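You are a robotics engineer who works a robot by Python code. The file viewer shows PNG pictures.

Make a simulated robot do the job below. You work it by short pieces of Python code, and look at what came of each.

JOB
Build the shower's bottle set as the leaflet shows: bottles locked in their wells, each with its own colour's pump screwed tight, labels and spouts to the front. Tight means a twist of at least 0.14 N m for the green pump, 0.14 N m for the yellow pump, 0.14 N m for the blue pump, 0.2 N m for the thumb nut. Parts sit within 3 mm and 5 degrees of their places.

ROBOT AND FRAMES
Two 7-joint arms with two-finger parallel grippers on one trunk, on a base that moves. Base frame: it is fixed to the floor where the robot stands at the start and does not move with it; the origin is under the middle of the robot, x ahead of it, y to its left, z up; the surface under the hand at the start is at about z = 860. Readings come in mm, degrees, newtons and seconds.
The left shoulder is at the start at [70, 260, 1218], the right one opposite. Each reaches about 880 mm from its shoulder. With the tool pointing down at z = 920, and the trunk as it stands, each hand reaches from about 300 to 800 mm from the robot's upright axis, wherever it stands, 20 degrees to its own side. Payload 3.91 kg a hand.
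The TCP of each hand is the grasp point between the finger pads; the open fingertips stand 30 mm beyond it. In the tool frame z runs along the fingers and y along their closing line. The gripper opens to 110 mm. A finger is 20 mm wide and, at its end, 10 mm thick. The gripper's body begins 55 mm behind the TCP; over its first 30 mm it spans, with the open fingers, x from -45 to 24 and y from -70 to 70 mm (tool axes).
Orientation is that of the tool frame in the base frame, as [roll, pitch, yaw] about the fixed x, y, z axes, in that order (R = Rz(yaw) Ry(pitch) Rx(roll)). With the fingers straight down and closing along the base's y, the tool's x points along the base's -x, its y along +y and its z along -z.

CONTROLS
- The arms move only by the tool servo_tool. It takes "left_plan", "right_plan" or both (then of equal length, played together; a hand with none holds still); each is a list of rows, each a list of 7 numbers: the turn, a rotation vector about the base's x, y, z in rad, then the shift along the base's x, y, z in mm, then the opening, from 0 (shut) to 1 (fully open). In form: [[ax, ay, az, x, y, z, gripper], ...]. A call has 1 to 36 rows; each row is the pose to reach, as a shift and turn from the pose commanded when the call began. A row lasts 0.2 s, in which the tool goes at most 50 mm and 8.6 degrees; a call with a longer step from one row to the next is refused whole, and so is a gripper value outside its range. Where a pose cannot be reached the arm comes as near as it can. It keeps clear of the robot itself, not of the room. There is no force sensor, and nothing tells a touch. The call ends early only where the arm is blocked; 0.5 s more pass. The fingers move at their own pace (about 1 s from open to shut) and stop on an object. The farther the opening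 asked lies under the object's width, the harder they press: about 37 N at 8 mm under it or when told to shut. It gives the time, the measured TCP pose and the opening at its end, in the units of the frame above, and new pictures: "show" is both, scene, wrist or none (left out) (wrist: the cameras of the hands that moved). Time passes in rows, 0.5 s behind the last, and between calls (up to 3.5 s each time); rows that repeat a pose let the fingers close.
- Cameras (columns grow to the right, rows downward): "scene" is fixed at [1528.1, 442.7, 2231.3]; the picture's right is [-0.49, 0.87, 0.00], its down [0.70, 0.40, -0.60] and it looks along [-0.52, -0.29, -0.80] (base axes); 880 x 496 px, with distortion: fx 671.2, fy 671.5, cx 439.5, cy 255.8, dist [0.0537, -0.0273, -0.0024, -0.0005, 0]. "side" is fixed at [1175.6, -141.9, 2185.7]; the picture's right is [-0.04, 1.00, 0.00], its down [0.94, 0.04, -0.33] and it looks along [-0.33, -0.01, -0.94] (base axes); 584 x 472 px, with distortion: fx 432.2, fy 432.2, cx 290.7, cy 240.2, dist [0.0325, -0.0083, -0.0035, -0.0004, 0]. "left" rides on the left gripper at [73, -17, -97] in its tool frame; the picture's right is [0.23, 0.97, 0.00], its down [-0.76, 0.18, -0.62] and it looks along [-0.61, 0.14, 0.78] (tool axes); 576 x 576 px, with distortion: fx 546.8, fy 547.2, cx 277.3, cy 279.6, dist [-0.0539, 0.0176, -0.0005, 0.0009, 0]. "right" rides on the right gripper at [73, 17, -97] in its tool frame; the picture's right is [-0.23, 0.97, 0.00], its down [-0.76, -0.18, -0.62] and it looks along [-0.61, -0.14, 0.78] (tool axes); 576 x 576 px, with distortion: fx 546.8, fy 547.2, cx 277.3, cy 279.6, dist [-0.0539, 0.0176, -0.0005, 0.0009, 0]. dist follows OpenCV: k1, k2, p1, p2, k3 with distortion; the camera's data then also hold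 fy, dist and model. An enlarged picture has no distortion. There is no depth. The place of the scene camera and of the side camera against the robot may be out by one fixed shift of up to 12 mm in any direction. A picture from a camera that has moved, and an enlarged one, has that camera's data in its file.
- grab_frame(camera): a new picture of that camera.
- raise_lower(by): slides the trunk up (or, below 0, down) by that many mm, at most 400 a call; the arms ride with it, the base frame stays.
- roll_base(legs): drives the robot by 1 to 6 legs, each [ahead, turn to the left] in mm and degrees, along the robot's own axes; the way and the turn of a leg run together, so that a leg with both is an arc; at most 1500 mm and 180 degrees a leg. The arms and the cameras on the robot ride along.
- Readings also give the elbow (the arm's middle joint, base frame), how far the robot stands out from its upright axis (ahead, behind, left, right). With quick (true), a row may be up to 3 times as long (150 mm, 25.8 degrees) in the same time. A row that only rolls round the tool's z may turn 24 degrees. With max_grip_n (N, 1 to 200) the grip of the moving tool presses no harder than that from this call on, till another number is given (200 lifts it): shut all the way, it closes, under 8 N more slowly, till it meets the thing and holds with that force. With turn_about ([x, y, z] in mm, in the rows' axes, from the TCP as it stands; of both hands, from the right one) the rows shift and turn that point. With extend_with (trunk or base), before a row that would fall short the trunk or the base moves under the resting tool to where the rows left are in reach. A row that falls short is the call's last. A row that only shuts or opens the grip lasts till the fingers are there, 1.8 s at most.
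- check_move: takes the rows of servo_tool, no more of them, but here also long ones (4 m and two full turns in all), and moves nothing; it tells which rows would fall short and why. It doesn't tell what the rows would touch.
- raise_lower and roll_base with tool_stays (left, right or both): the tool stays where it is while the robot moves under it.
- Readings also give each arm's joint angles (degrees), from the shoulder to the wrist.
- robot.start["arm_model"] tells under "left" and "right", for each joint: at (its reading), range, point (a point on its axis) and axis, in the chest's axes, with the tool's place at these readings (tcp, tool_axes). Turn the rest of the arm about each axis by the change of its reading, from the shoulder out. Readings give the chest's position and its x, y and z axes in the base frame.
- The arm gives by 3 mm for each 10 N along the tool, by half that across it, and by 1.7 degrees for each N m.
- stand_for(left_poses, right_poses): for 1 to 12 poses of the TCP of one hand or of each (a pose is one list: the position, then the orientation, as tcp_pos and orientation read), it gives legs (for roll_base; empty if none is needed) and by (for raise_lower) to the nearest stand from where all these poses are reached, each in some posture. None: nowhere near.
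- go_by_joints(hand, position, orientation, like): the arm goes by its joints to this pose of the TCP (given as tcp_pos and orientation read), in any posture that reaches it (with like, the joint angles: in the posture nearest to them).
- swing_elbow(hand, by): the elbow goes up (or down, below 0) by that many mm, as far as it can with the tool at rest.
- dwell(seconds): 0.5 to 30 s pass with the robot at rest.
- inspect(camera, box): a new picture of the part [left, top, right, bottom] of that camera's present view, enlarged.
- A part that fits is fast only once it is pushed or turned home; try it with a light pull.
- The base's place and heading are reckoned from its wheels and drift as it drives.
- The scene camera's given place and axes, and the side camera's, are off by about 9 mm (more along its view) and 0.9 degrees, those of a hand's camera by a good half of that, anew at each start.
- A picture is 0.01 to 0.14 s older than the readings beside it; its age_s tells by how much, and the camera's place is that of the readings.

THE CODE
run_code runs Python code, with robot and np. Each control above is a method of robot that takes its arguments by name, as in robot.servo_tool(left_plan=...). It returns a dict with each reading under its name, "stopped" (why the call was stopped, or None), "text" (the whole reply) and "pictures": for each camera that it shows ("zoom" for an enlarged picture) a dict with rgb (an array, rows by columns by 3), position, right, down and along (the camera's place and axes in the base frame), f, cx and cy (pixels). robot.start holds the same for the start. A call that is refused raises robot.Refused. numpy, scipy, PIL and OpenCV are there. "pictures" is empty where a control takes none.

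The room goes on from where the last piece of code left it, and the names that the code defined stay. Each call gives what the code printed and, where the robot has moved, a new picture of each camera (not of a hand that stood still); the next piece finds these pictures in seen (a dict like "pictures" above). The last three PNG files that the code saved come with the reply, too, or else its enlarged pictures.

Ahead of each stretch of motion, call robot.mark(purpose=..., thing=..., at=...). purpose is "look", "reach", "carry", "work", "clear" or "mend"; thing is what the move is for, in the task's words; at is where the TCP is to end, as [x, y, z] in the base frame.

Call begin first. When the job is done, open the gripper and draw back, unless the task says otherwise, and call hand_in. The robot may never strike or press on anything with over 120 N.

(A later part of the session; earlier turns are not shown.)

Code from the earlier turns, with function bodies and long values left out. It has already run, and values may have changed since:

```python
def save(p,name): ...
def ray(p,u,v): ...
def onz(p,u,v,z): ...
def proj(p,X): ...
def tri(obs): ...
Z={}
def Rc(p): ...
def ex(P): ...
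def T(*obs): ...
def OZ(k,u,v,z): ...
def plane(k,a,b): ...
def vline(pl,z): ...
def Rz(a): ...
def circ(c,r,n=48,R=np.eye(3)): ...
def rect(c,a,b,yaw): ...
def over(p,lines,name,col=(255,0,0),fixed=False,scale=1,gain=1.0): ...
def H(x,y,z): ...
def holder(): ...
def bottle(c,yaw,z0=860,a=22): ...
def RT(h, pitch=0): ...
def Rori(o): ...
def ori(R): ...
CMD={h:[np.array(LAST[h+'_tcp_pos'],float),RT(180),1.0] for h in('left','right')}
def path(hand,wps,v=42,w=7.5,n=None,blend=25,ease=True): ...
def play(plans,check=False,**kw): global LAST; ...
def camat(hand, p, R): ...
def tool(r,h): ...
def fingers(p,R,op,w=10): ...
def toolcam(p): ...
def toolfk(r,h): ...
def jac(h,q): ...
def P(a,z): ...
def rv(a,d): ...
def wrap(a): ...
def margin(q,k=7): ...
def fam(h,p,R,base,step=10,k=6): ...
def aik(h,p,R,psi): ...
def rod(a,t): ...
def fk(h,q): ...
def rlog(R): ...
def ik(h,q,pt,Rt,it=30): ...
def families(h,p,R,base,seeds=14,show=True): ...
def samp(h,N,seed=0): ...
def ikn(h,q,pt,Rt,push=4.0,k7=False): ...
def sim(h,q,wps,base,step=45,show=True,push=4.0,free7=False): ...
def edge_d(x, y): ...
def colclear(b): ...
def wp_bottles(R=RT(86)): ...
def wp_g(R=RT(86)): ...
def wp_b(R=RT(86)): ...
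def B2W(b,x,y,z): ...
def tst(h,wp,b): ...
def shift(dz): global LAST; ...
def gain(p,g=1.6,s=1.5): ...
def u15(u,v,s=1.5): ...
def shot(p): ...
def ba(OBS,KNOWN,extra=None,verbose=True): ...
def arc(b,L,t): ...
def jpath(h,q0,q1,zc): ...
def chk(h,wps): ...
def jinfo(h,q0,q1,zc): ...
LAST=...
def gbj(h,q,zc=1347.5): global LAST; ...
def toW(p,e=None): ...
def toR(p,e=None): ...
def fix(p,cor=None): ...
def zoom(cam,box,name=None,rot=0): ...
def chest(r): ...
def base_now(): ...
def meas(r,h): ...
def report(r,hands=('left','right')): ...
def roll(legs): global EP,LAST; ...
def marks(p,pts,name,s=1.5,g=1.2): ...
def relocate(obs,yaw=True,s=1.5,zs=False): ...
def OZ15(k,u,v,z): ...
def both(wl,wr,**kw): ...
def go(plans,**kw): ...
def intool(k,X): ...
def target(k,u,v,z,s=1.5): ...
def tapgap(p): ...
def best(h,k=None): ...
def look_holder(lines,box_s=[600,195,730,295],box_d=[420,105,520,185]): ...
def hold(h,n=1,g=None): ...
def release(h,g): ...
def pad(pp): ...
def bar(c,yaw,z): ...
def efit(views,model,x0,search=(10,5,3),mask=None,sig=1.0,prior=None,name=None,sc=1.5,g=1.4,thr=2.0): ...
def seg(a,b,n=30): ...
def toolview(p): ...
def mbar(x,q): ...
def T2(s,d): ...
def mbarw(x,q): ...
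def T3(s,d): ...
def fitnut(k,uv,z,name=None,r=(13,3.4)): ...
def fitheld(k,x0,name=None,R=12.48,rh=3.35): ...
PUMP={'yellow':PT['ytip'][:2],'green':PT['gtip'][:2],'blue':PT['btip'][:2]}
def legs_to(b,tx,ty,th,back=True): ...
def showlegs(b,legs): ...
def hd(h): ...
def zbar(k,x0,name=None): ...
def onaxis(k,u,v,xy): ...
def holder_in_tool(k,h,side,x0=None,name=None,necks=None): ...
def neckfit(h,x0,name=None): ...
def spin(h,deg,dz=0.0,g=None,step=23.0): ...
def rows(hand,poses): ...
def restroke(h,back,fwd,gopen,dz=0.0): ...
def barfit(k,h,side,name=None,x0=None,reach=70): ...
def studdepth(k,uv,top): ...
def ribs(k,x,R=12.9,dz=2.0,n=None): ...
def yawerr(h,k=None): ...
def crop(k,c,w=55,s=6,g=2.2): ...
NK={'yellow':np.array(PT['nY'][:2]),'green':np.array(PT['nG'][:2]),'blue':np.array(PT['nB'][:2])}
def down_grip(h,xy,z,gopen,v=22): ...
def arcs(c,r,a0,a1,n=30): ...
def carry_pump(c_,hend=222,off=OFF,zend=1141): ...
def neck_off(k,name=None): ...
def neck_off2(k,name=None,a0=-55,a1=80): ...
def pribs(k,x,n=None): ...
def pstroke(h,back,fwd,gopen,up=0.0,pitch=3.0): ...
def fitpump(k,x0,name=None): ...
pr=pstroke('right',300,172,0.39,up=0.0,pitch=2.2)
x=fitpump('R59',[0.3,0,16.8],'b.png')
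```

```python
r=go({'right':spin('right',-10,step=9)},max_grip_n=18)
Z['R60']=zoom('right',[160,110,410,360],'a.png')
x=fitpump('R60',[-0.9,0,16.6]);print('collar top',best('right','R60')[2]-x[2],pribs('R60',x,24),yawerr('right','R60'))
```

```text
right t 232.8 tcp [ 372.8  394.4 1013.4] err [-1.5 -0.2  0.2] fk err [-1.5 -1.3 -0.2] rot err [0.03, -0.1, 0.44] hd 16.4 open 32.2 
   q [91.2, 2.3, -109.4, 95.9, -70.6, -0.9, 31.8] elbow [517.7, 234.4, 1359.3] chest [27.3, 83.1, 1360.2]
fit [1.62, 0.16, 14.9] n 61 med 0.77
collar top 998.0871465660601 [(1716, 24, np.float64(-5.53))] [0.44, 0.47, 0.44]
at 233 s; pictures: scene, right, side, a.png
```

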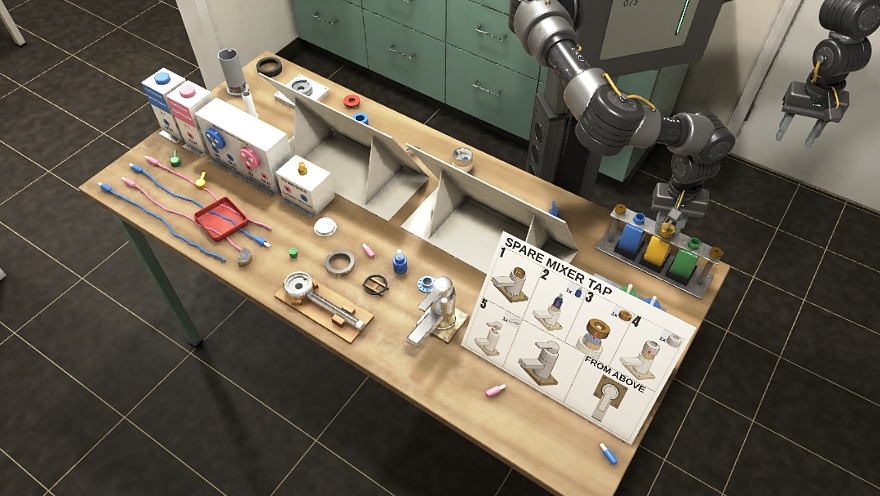

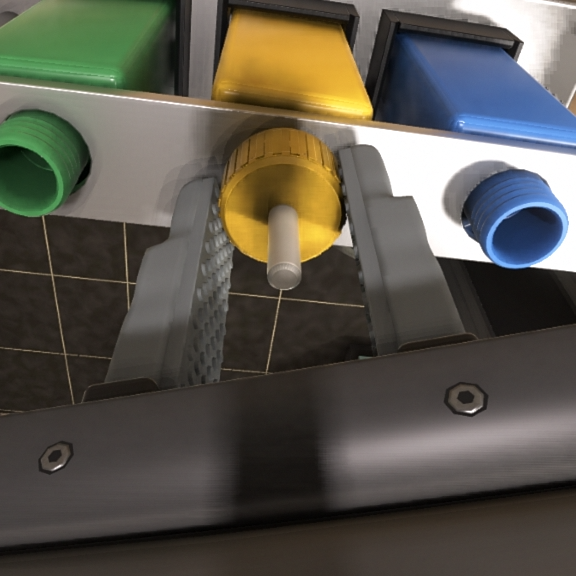

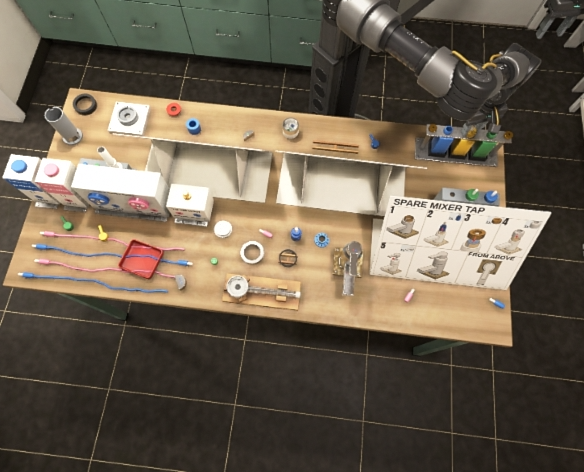

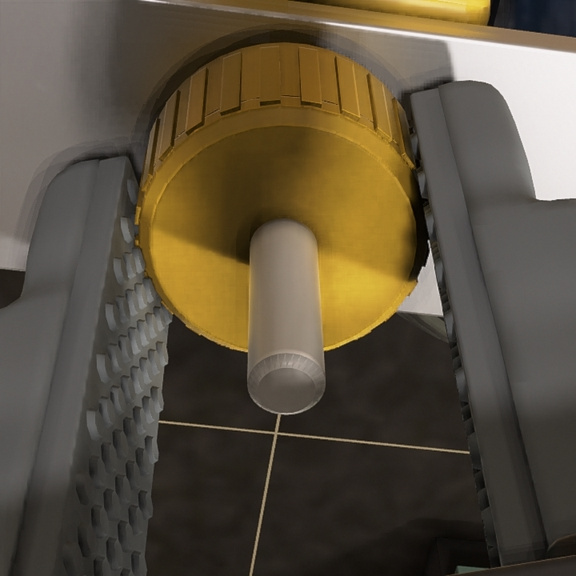

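```python
OFFP=np.array([-1.8,0.5])
def fetch_pump(c_):
    h='right';c=[CMD[h][0].copy(),CMD[h][1].copy(),CMD[h][2]];h0=hd(h)
    p_=PUMP[c_]+OFFP;s=c[0][:2]
    rl=release(h,0.39)
    dh=(86-h0)%360
    wp=[(P(s,1066),RT(h0+0.16*dh),0.39),(P(s*0.6+p_*0.4,1092),RT(h0+0.5*dh),0.43),(P(s*0.15+p_*0.85,1090),RT(h0+0.88*dh),0.45),(P(p_,1068),RT(86),0.45),(P(p_,1020),RT(86),0.42)]
    pr=rl+path(h,wp,v=30,w=7.8,blend=14)
    CMD[h]=c
    return pr+[(pr[-1][0],pr[-1][1],0.0)]
pr=fetch_pump('green')
for p in pr: print(np.round(p[0]),round(np.degrees(np.arctan2(p[1][1,0],p[1][0,0]))),end=' | ')
robot.mark(purpose='reach',thing='green pump',at=[599,378,1020])
r=go({'right':pr},max_grip_n=16)
Z['R61']=zoom('right',[160,110,410,360],'a.png')
x=fitpump('R61',[0,0,17.4],'a.png')
Z['S61']=zoom('scene',[625,185,715,255],'b.png')
```

```text
[ 374.  395. 1013.] 16 | [ 374.  395. 1023.] 18 | [ 374.  395. 1050.] 24 | [ 387.  394. 1070.] 31 | [ 415.  392. 1078.] 38 | [ 443.  389. 1086.] 45 | [ 471.  387. 1092.] 53 | [ 500.  385. 1091.] 61 | [ 529.  383. 1091.] 68 | [ 558.  381. 1090.] 76 | [ 584.  379. 1078.] 82 | [ 598.  378. 1057.] 86 | [ 599.  378. 1030.] 86 | [ 599.  378. 1020.] 86 | [ 599.  378. 1020.] 86 | right t 237.4 tcp [ 599.9  377.  1020.1] err [ 1.2 -0.9  0.1] fk err [ 0.1 -0.9  0.8] rot err [0.09, -0.21, 0.24] hd 86.2 open 32.3 
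   q [97.4, 14.0, -126.8, 72.8, -58.0, 16.6, -70.0] elbow [570.3, 171.2, 1392.0] chest [27.7, 83.2, 1364.0]
fit [-0.26, 0.03, 18.12] n 84 med 0.64
at 237 s; pictures: scene, right, side, a.png, b.png
```

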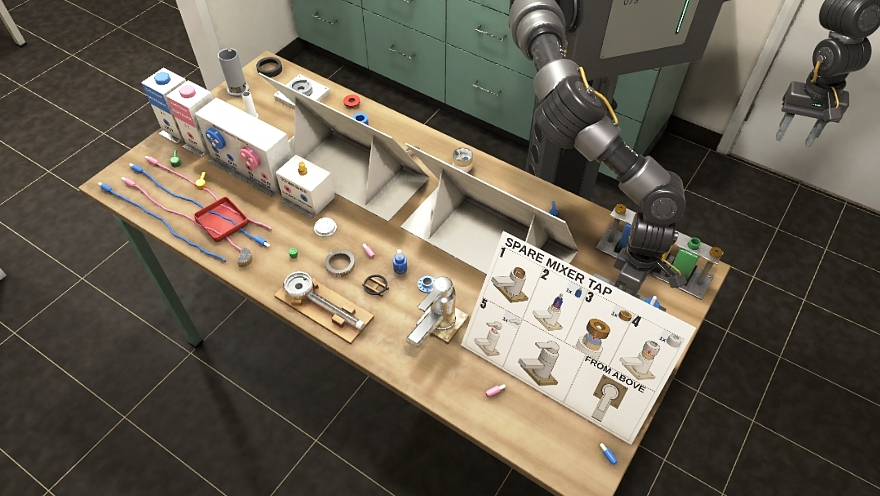

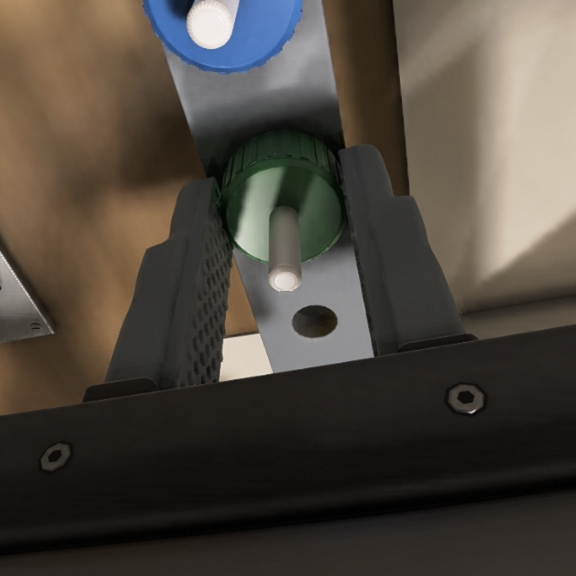

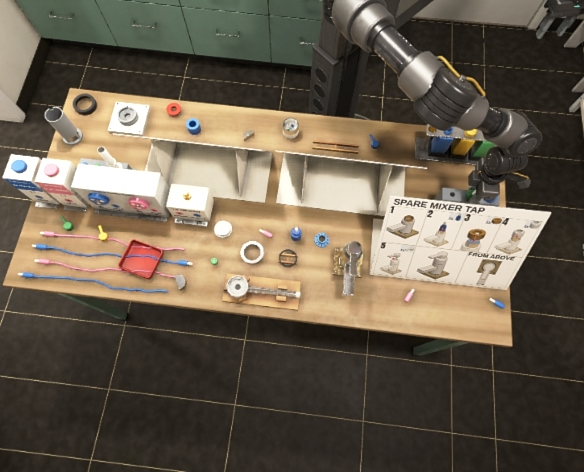

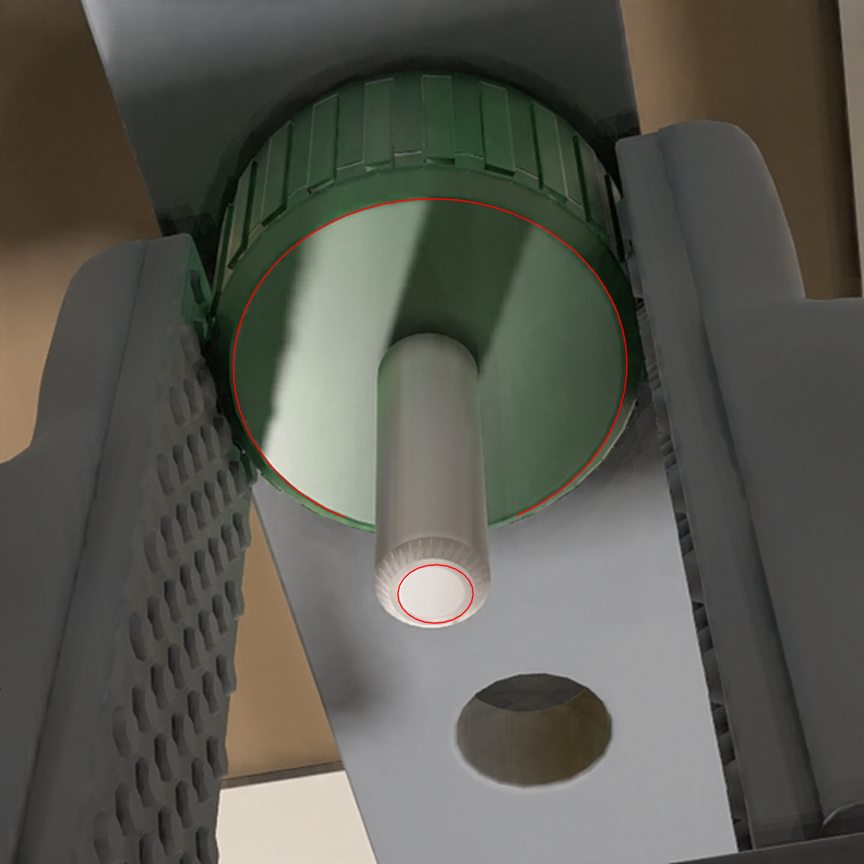

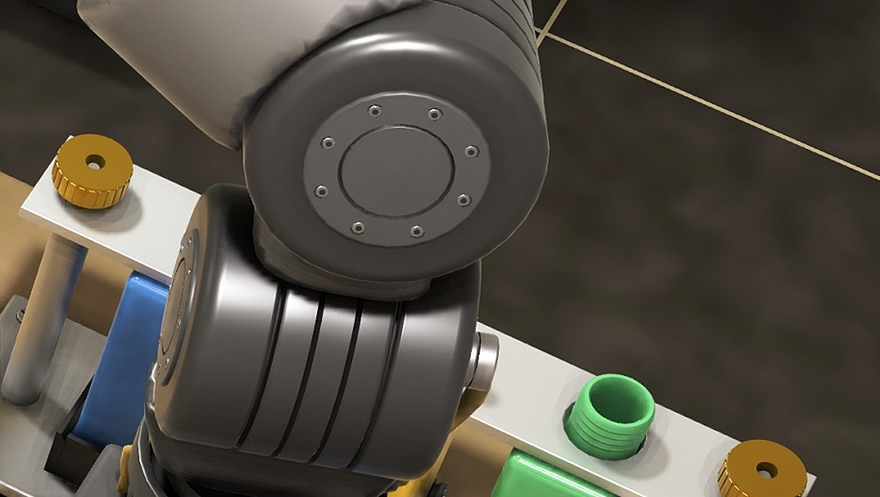

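```python
dy=OZ('S58',618.5,397.5,991.4)-OZ('S54',421,309,991.4);print(dy,NK['green']-NK['yellow'])
dB=OZ('S58',231.5,221,991.4)-OZ('S54',421,309,991.4);print(dB,NK['blue']-NK['yellow'])
def carry_pump(n_,hend):
    p_=CMD['right'][0][:2].copy()
    wp=[(P(p_,1068),RT(90),0),(P(p_,1150),RT(122),0),(P((p_+n_)/2,1168),RT(165),0),(P(n_,1165),RT(hend-16),0),(P(n_,1130),RT(hend-6),0),(P(n_,1064),RT(hend),0)]
    return path('right',wp,v=27,w=7.8,blend=16)
nG=np.array([374.0,394.6])+0.5*(dy[:2]+NK['green']-NK['yellow']);print(nG)
pr=carry_pump(nG,213)
for p in pr: print(np.round(p[0]),round(np.degrees(np.arctan2(p[1][1,0],p[1][0,0]))),end=' | ')
print();q,w,o=sim('right',np.array(LAST['right_joint angles']),[(p[0],p[1]) for p in pr[::4]+pr[-1:]],base_now())
```

```text
[ 4.  67.9  0. ] [ 4.2 68.3]
[ -5.3 -67.5   0. ] [ -4.8 -67.7]
[378.1 462.7]
[ 599.  378. 1029.] 87 | [ 599.  378. 1052.] 89 | [ 599.  378. 1075.] 93 | [ 599.  378. 1094.] 100 | [ 599.  378. 1113.] 108 | [ 599.  378. 1132.] 115 | [ 595.  379. 1148.] 123 | [ 578.  386. 1153.] 130 | [ 559.  393. 1156.] 137 | [ 540.  400. 1160.] 145 | [ 521.  408. 1163.] 152 | [ 502.  415. 1166.] 160 | [ 481.  423. 1168.] 167 | [ 458.  432. 1167.] 174 | [ 434.  441. 1167.] -179 | [ 410.  451. 1166.] -172 | [ 387.  459. 1164.] -165 | [ 378.  463. 1148.] -158 | [ 378.  463. 1122.] -152 | [ 378.  463. 1096.] -150 | [ 378.  463. 1073.] -148 | [ 378.  463. 1064.] -147 | 
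[ 598.7  377.9 1028.6] 87 q [  98.   14. -126.   73.  -59.   17.  -71.] elbow [ 570.  163. 1398.] err 0.1 margin 21
[ 598.7  377.9 1113.3] 108 q [ 108.   15. -127.   78.  -62.   24.  -89.] elbow [ 563.  151. 1463.] err 0.0 margin 20
[ 559.2  393.  1156.4] 137 q [ 114.   11. -127.   82.  -61.   28. -112.] elbow [ 542.  160. 1501.] err 0.0 margin 20
[ 481.4  423.  1167.6] 167 q [ 117.    4. -125.   87.  -58.   28. -129.] elbow [ 504.  192. 1519.] err 0.0 margin 20
[ 387.   459.3 1164. ] -165 q [ 117.   -7. -122.   86.  -56.   29. -145.] elbow [ 448.  237. 1521.] err 0.0 margin 16
[ 378.1  462.7 1072.6] -148 q [ 107.   -9. -126.   84.  -53.   21. -162.] elbow [ 450.  262. 1456.] err 0.1 margin 14
[ 378.1  462.7 1064. ] -147 q [ 106.   -9. -125.   83.  -54.   20. -164.] elbow [ 452.  263. 1446.] err 0.0 margin 14
at 237 s; pictures: none, as the robot has not moved
```

```python
def carry_pump(n_,hend,zmid=1172):
    p_=CMD['right'][0][:2].copy()
    wp=[(P(p_,1068),RT(90),0),(P(p_,1152),RT(120),0),(P((p_+n_)/2,zmid),RT(160),0),(P(n_,1174),RT(hend-20),0),(P(n_,1128),RT(hend-4),0),(P(n_,1064),RT(hend),0)]
    return path('right',wp,v=27,w=7.8,blend=16)
pr=carry_pump(nG,213)
robot.mark(purpose='carry',thing='green pump',at=[378,463,1018])
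r=go({'right':pr})
Z['R62']=zoom('right',[200,50,360,210])
x=neck_off2('R62','a.png')
Z['R62b']=zoom('right',[160,110,410,360]);xp=fitpump('R62b',[-0.2,0,18])
Z['S62']=zoom('scene',[645,195,735,265],'b.png')
```

```text
right t 242.4 tcp [ 378.9  462.8 1063.2] err [ 0.8  0.1 -0.8] fk err [ 0.  -1.   0.5] rot err [-0.13, 0.39, 0.04] hd -147.0 open 32.2 
   q [109.3, -11.0, -131.1, 85.0, -46.2, 22.7, -160.2] elbow [441.4, 269.2, 1461.3] chest [28.0, 84.0, 1360.2]
fit [-0.2, -0.69] n 45 med 0.82
zt 71.51969678232433 world corr [ 0.5 -0.5]
fit [0.67, 0.07, 16.83] n 82 med 0.28
at 242 s; pictures: scene, right, side, a.png, b.png
```

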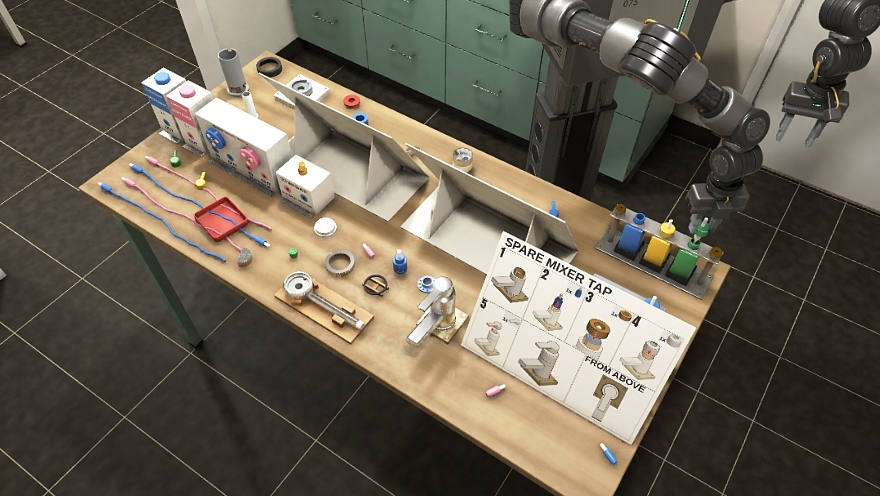

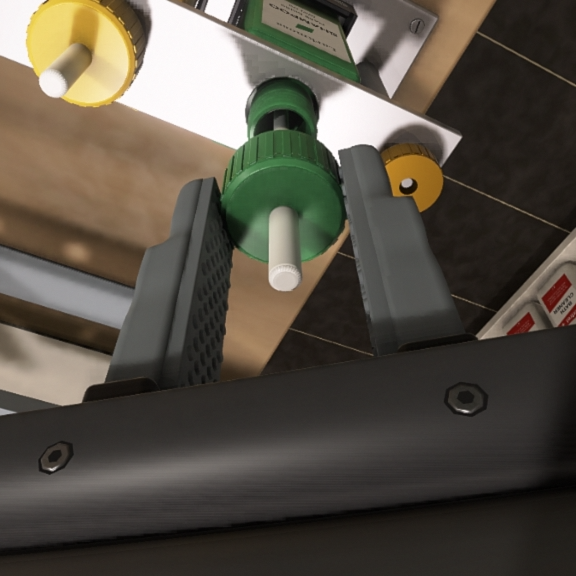

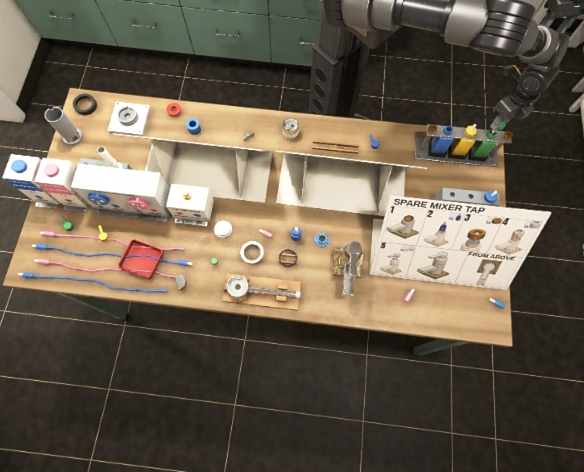

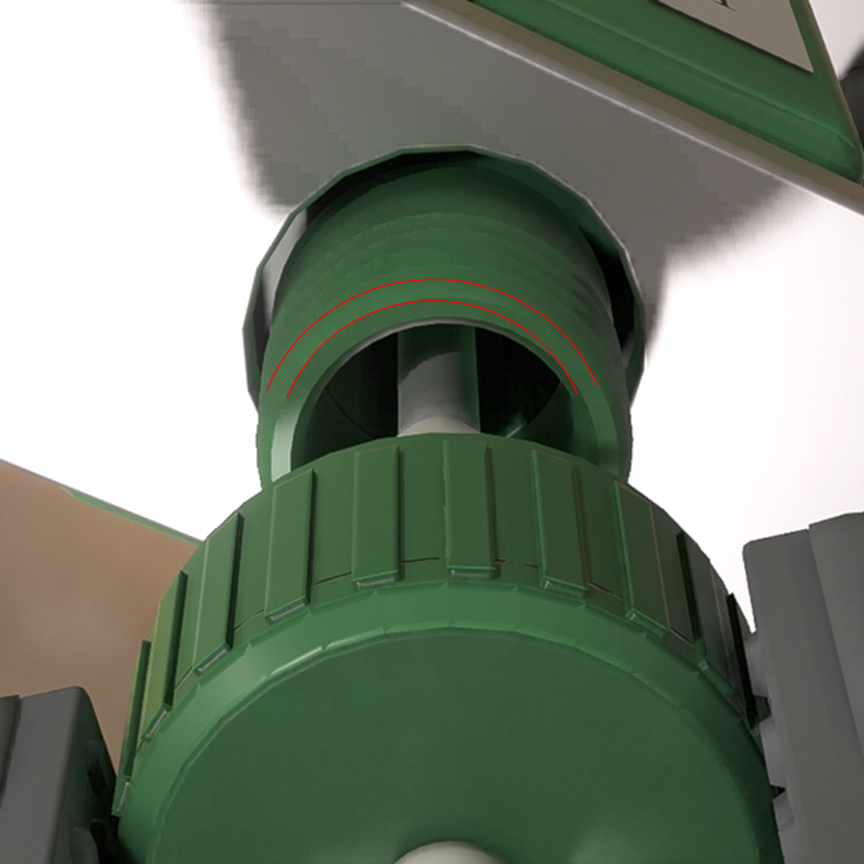

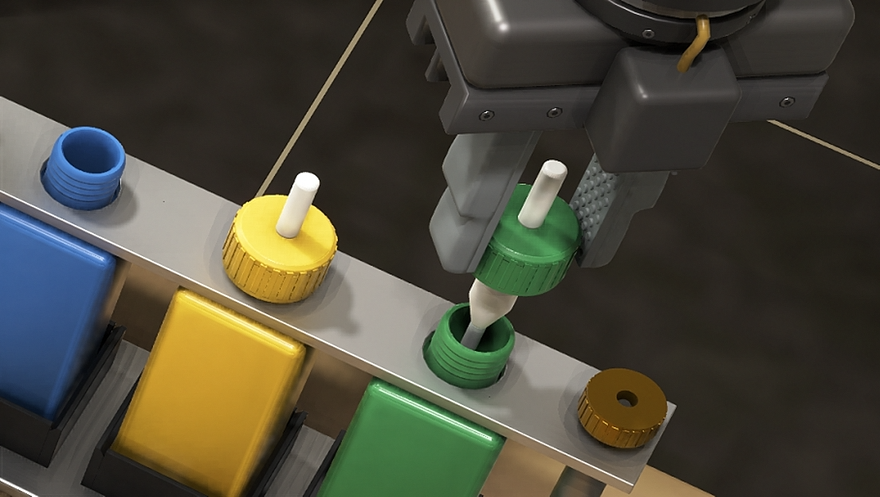

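```python
def neck_off2(k,x0,name=None,a0=-62,a1=88):
    q=toolview(Z[k]);zt=best('right',k)[2]-0.7-991.4
    x=efit([q],lambda x,q:[arcs([x[0],x[1],zt],9.77,a0,a1,40)],x0,search=(5,3,2),name=name,g=1.2)
    print('zt',zt);return x
xn=neck_off2('R62',[-1.4,0],'a.png')
xy0=neck_off2('R54',[-0.5,-0.3],'b.png')
print(xp,'corr',(CMD['right'][1]@np.array([xn[0]-xp[0],xn[1]-xp[1],0]))[:2])
```

```text
fit [-1.85, -0.12] n 40 med 0.81
zt 71.51969678232433
fit [-0.8, -0.3] n 40 med 0.77
zt 71.49793450144227
[ 0.7  0.1 16.8] corr [2.2 1.2]
at 242 s; pictures: a.png, b.png
```

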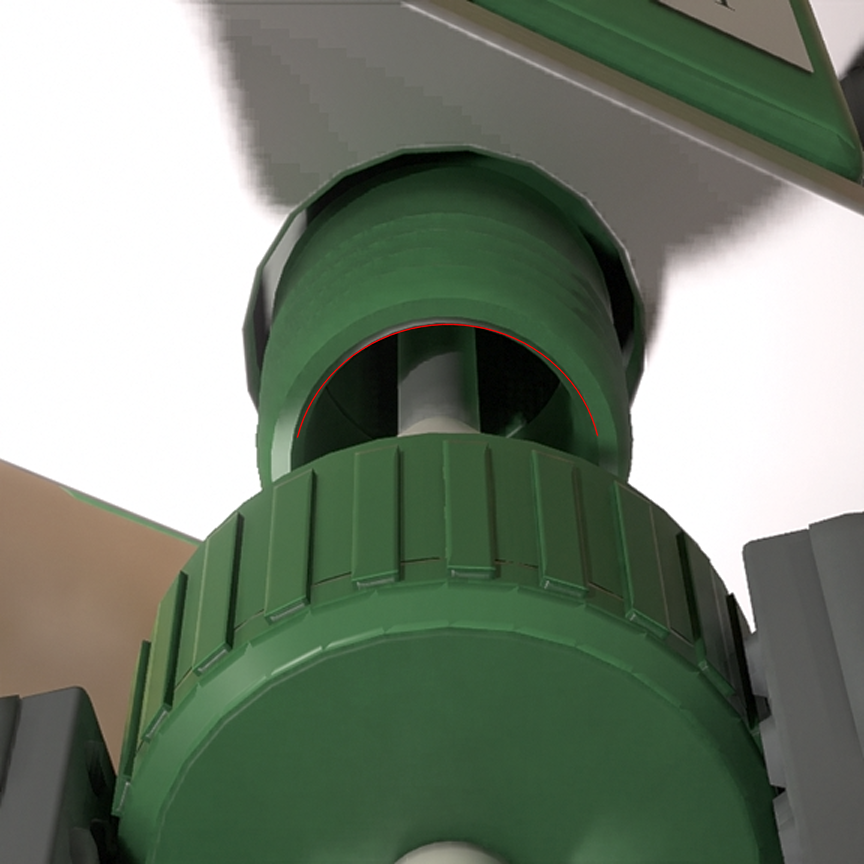

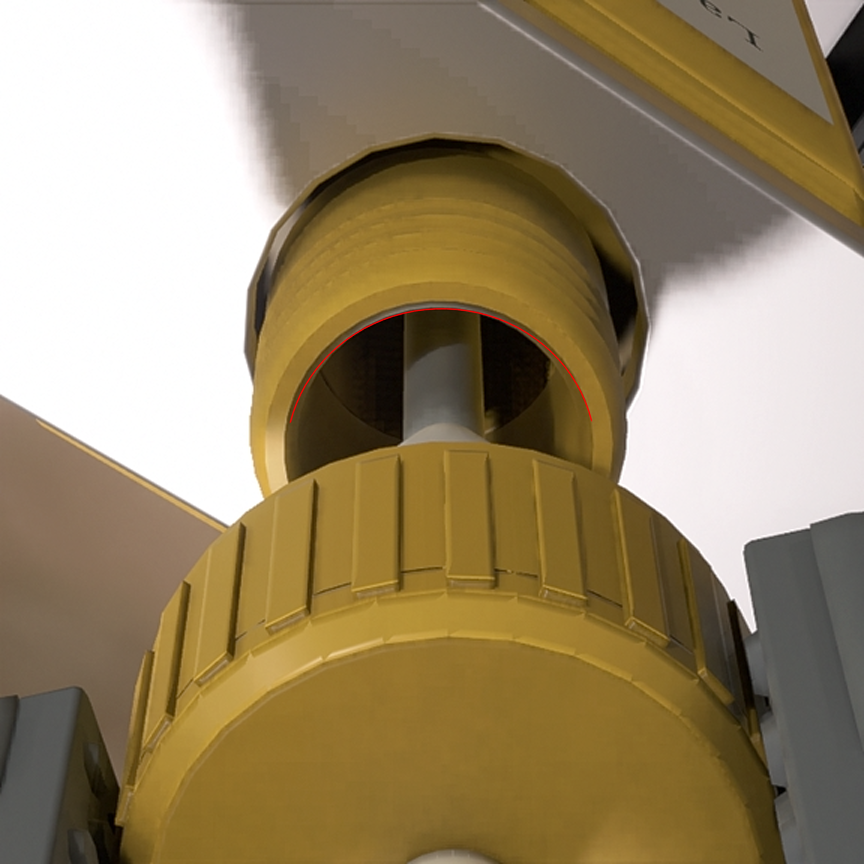

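```python
def seat_and_turn(xy,z,deg):
    h='right';c=[CMD[h][0].copy(),CMD[h][1].copy(),CMD[h][2]]
    pr=path(h,[(P(xy,1048),None,0),(P(xy,z),None,0)],v=12,blend=5)
    CMD[h]=[pr[-1][0],pr[-1][1],0.0];pr+=hold(h,1)+spin(h,-deg,dz=-1.6);CMD[h]=c;return pr
xy=CMD['right'][0][:2]+[1.1,0.7]
robot.mark(purpose='work',thing='green pump',at=[379,463,1016])
r=go({'right':seat_and_turn(xy,1019.3,322)})
Z['R63']=zoom('right',[160,110,410,360])
x=fitpump('R63',[0.4,0,16.0],'a.png');print('collar top',best('right','R63')[2]-x[2],pribs('R63',x,24),pribs('R62b',xp,24))
Z['S63']=zoom('scene',[645,195,735,265],'b.png')
```

```text
right t 247.6 tcp [ 380.   463.8 1017.7] err [0.8 0.4 0. ] fk err [-0.7 -1.   0.3] rot err [-0.09, 0.03, 0.04] hd -109.0 open 32.2 
   q [89.9, -5.6, -107.4, 74.8, -73.2, 4.5, 145.1] elbow [475.8, 266.1, 1348.4] chest [27.2, 83.1, 1359.9]
fit [0.28, 0.06, 14.09] n 82 med 0.48
collar top 1003.5427427439155 [(2135, 24, np.float64(2.95))] [(2603, 24, np.float64(1.94))]
at 248 s; pictures: scene, right, side, a.png, b.png
```

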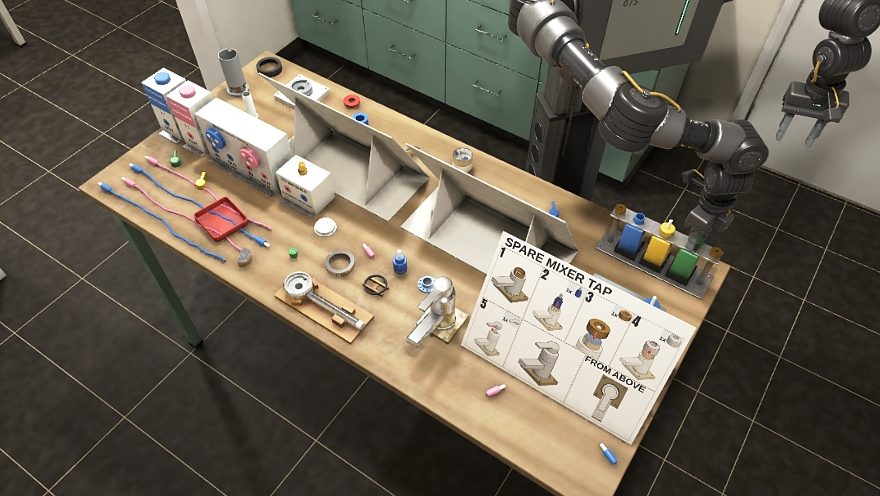

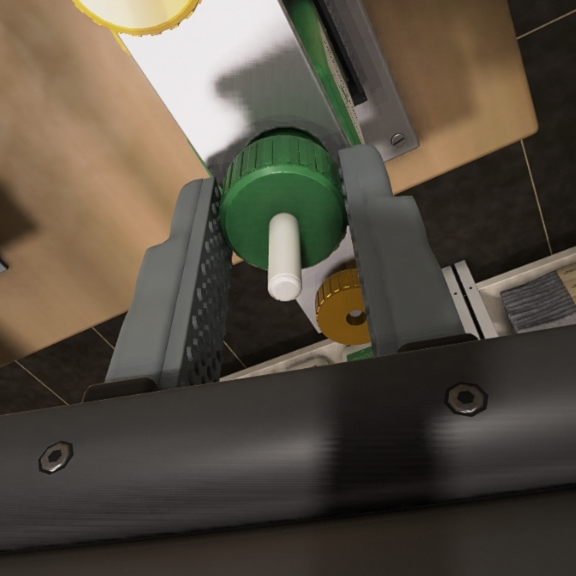

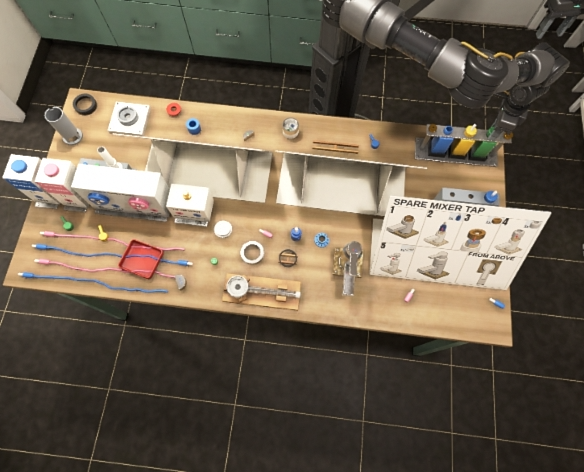

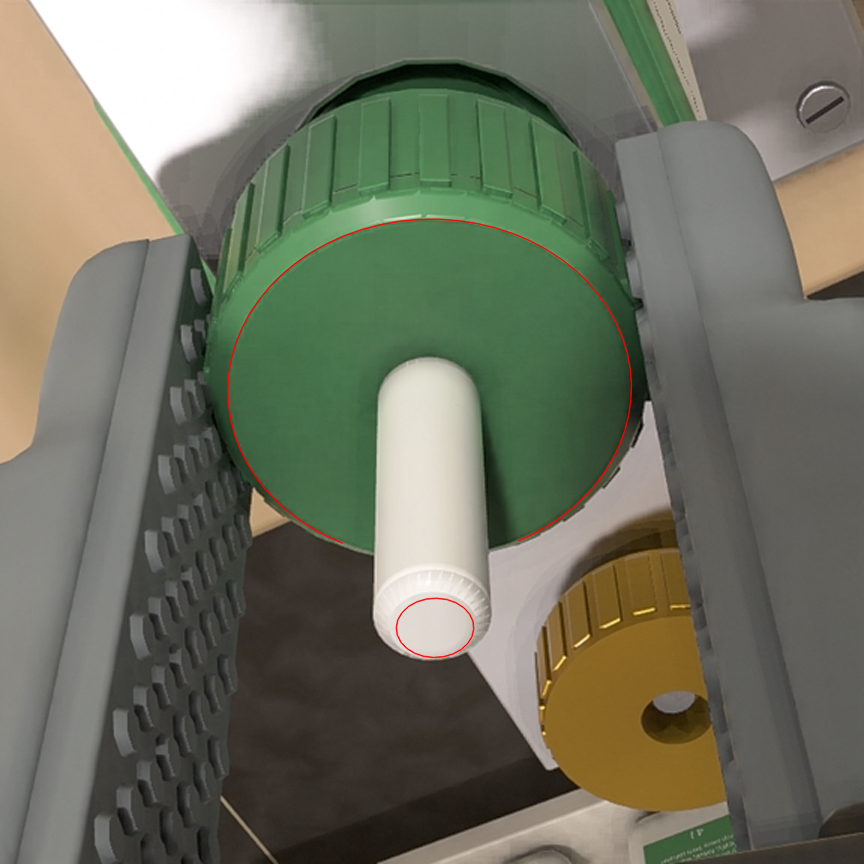

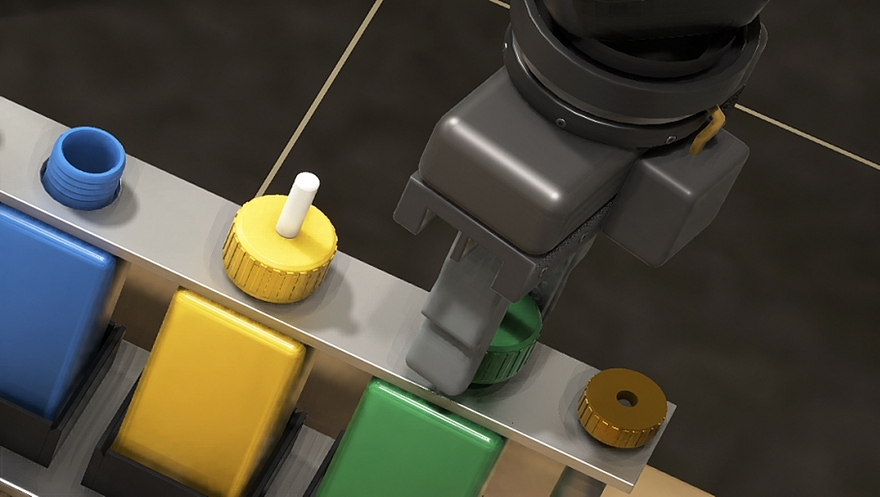

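```python
def run_down(k0,strokes,g=0.37):
    xs=[0.3,0,15.2]
    for i,(bk,fw,up,pt) in enumerate(strokes):
        r=go({'right':pstroke('right',bk,fw,g,up=up,pitch=pt)})
        if r is None or r['stopped']: break
        k='R%d'%(k0+i);Z[k]=zoom('right',[160,110,410,360])
        best_=None
        for x0 in([0.4,0,14],[0.4,0,15.5],[0.4,0,17],[-0.8,0,16.5]):
            import io,contextlib
            f=io.StringIO()
            with contextlib.redirect_stdout(f): x=fitpump(k,x0)
            m=float(f.getvalue().split('med')[1])
            if best_ is None or m<best_[0]: best_=(m,x)
        x=fitpump(k,best_[1],'a%d.png'%i);print('collar top',best('right',k)[2]-x[2],pribs(k,x,24),yawerr('right',k))
run_down(64,[(310,315,1.0,3.0),(315,315,1.2,3.0)])
```

```text
right t 255.9 tcp [ 378.7  464.2 1016.1] err [-0.5  0.8  0. ] fk err [-0.8 -0.2  0.1] rot err [-0.51, 0.34, 0.04] hd -114.0 open 31.7 
   q [90.3, -6.0, -108.6, 74.4, -72.2, 5.6, 150.2] elbow [472.9, 270.4, 1352.9] chest [27.4, 83.1, 1359.7]
fit [0.58, 0.19, 14.33] n 80 med 0.68
collar top 1001.6679804554657 [(2199, 24, np.float64(-4.08))] [0.04, -0.03, -0.06]
right t 264.0 tcp [ 379.2  463.6 1014.8] err [0.  0.2 0.2] fk err [-0.4 -1.2 -0.2] rot err [-0.38, 0.39, -0.06] hd -114.1 open 31.7 
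   q [88.9, -5.6, -106.4, 73.7, -74.2, 3.9, 149.1] elbow [476.5, 264.4, 1344.0] chest [27.0, 82.8, 1359.5]
fit [0.95, 0.18, 16.04] n 81 med 0.56
collar top 998.844476652485 [(2063, 24, np.float64(-3.48))] [-0.06, -0.17, -0.18]
at 264 s; pictures: scene, right, side, a0.png, a1.png
```

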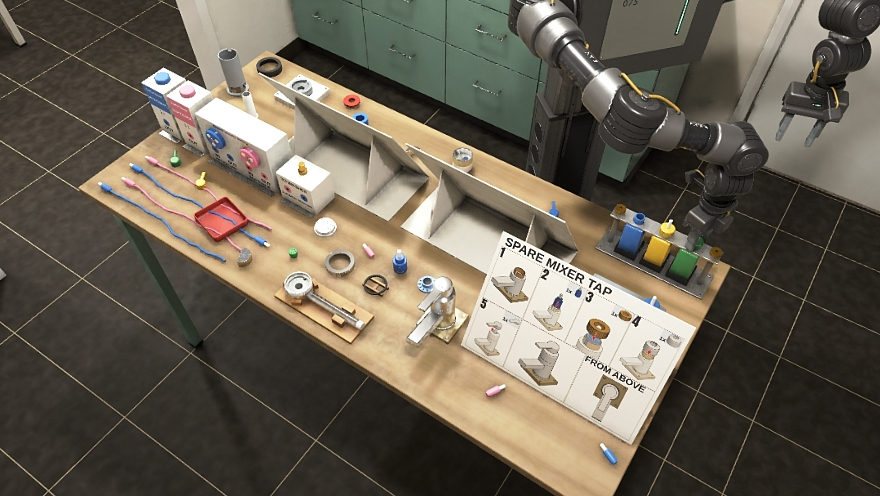

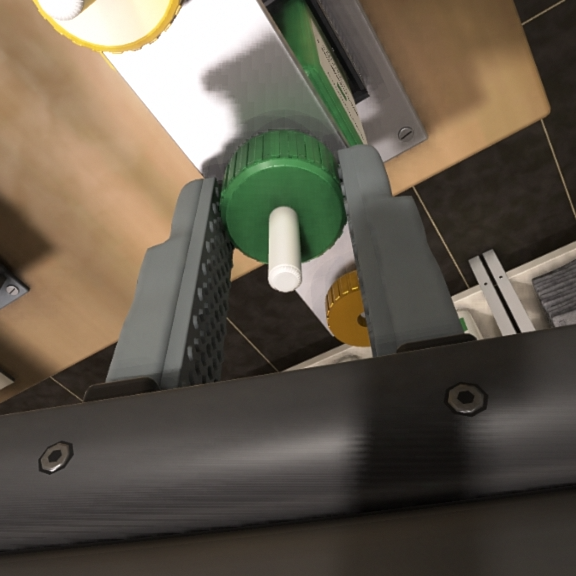

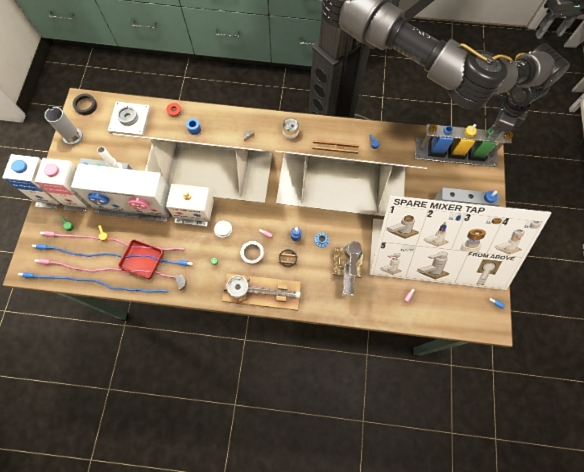

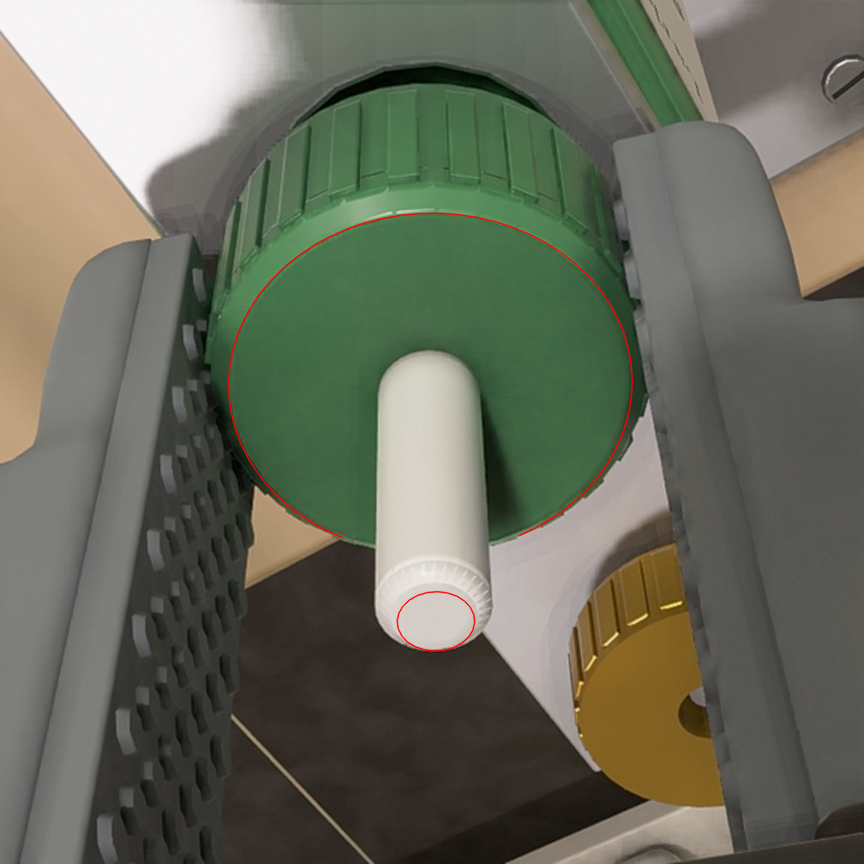

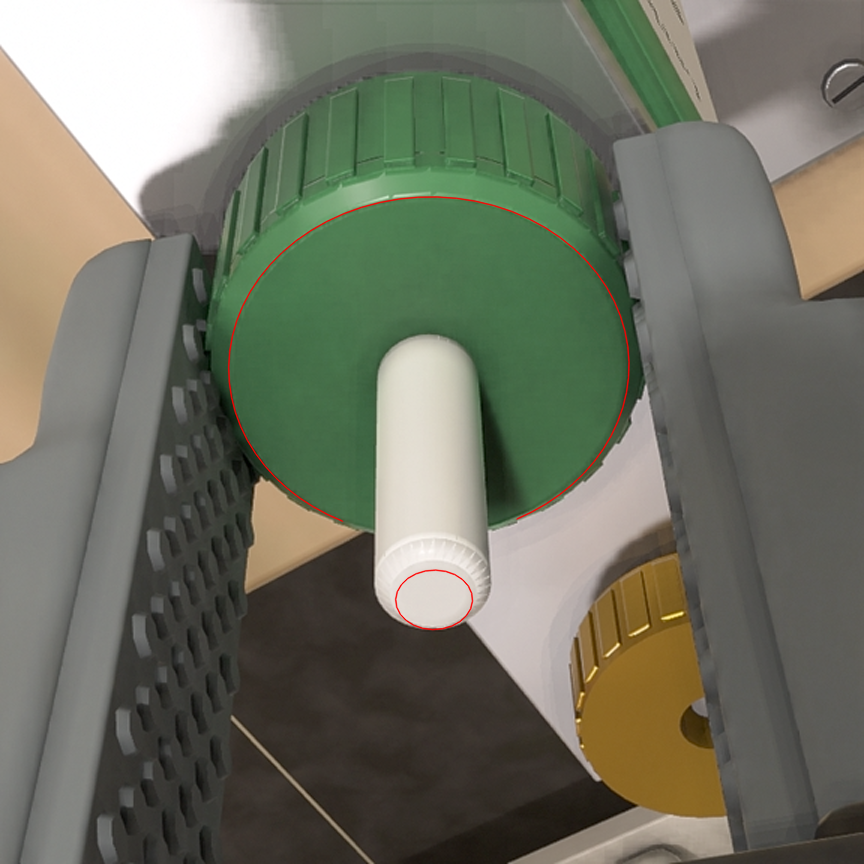

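```python
def run_down(k0,strokes,g=0.37,**kw):
    import io,contextlib
    for i,(bk,fw,up,pt) in enumerate(strokes):
        r=go({'right':pstroke('right',bk,fw,g,up=up,pitch=pt) if bk else spin('right',-fw,dz=-pt*fw/360,step=23 if fw>40 else 9)},**kw)
        if r is None or r['stopped']: break
        k='R%d'%(k0+i);Z[k]=zoom('right',[160,110,410,360])
        best_=None
        for x0 in([0.4,0,14],[0.4,0,15.5],[0.4,0,17],[-0.8,0,16.5],[1.2,0,17]):
            f=io.StringIO()
            with contextlib.redirect_stdout(f): x=fitpump(k,x0)
            m=float(f.getvalue().split('med')[1])
            if best_ is None or m<best_[0]: best_=(m,x)
        x=fitpump(k,best_[1],'a%d.png'%i);print('collar top',best('right',k)[2]-x[2],pribs(k,x,24),yawerr('right',k))
run_down(66,[(300,180,0.0,2.4)],max_grip_n=18)
```

```text
right t 270.4 tcp [ 378.3  462.3 1013.9] err [-0.9 -1.1  0.5] fk err [-0.9 -0.8 -0.4] rot err [-0.17, -0.32, 0.34] hd 6.3 open 32.1 
   q [89.3, -6.1, -108.8, 74.1, -72.1, 4.2, 29.7] elbow [473.4, 266.2, 1348.5] chest [26.6, 83.2, 1364.8]
fit [0.44, 0.2, 16.46] n 70 med 0.47
collar top 997.0276577730616 [(2068, 24, np.float64(-5.32))] [0.34, 0.3, 0.3]
at 270 s; pictures: scene, right, side, a0.png
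```

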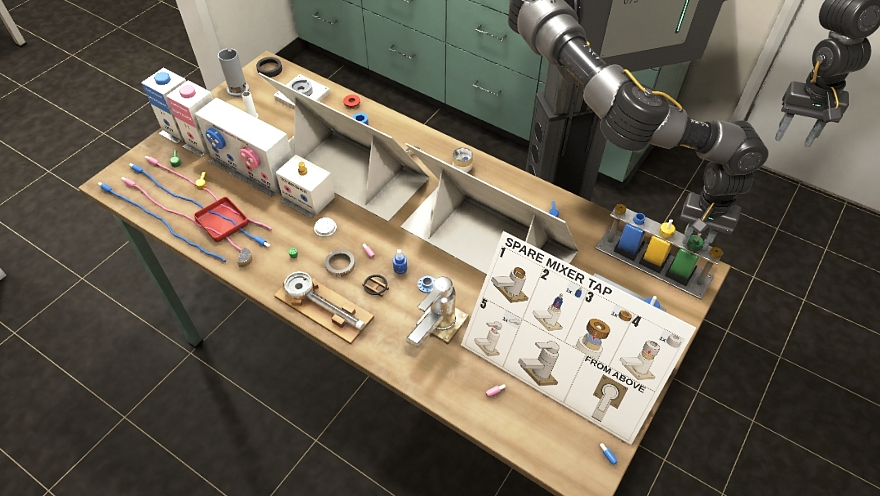

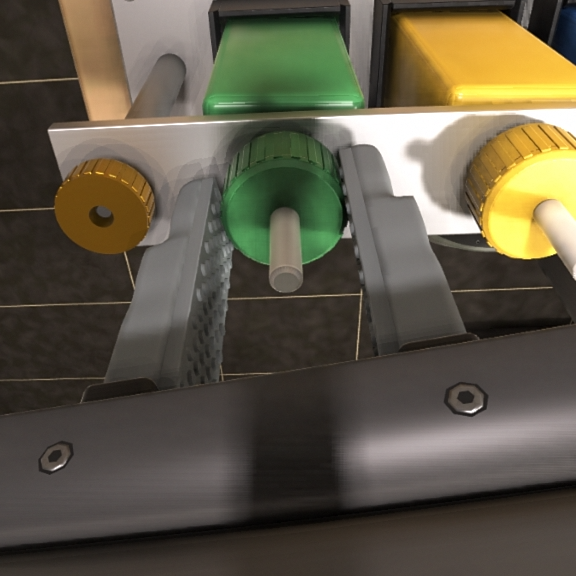

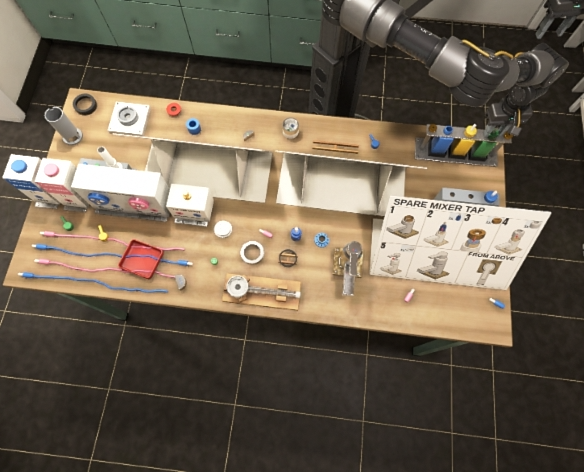

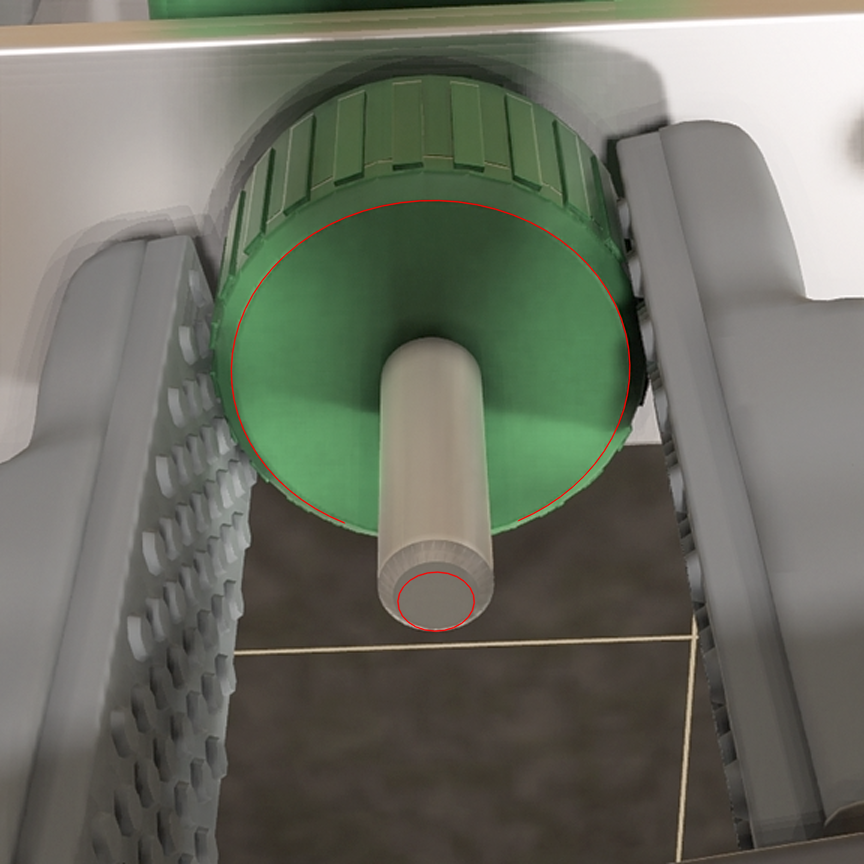

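```python
run_down(67,[(0,22,0.0,0.0)])
```

```text
right t 271.6 tcp [ 378.6  462.8 1013.7] err [-0.6 -0.6  0.3] fk err [-0.9 -0.9  1. ] rot err [-0.27, -0.23, 0.44] hd -15.6 open 32.1 
   q [91.0, -6.8, -112.1, 74.7, -69.0, 6.7, 53.0] elbow [473.2, 268.8, 1360.4] chest [27.7, 82.3, 1366.6]
fit [-0.02, 0.03, 15.97] n 81 med 0.64
collar top 998.1403310903174 [(1424, 24, np.float64(1.29))] [0.44, 0.54, 0.48]
at 272 s; pictures: scene, right, side, a0.png
```

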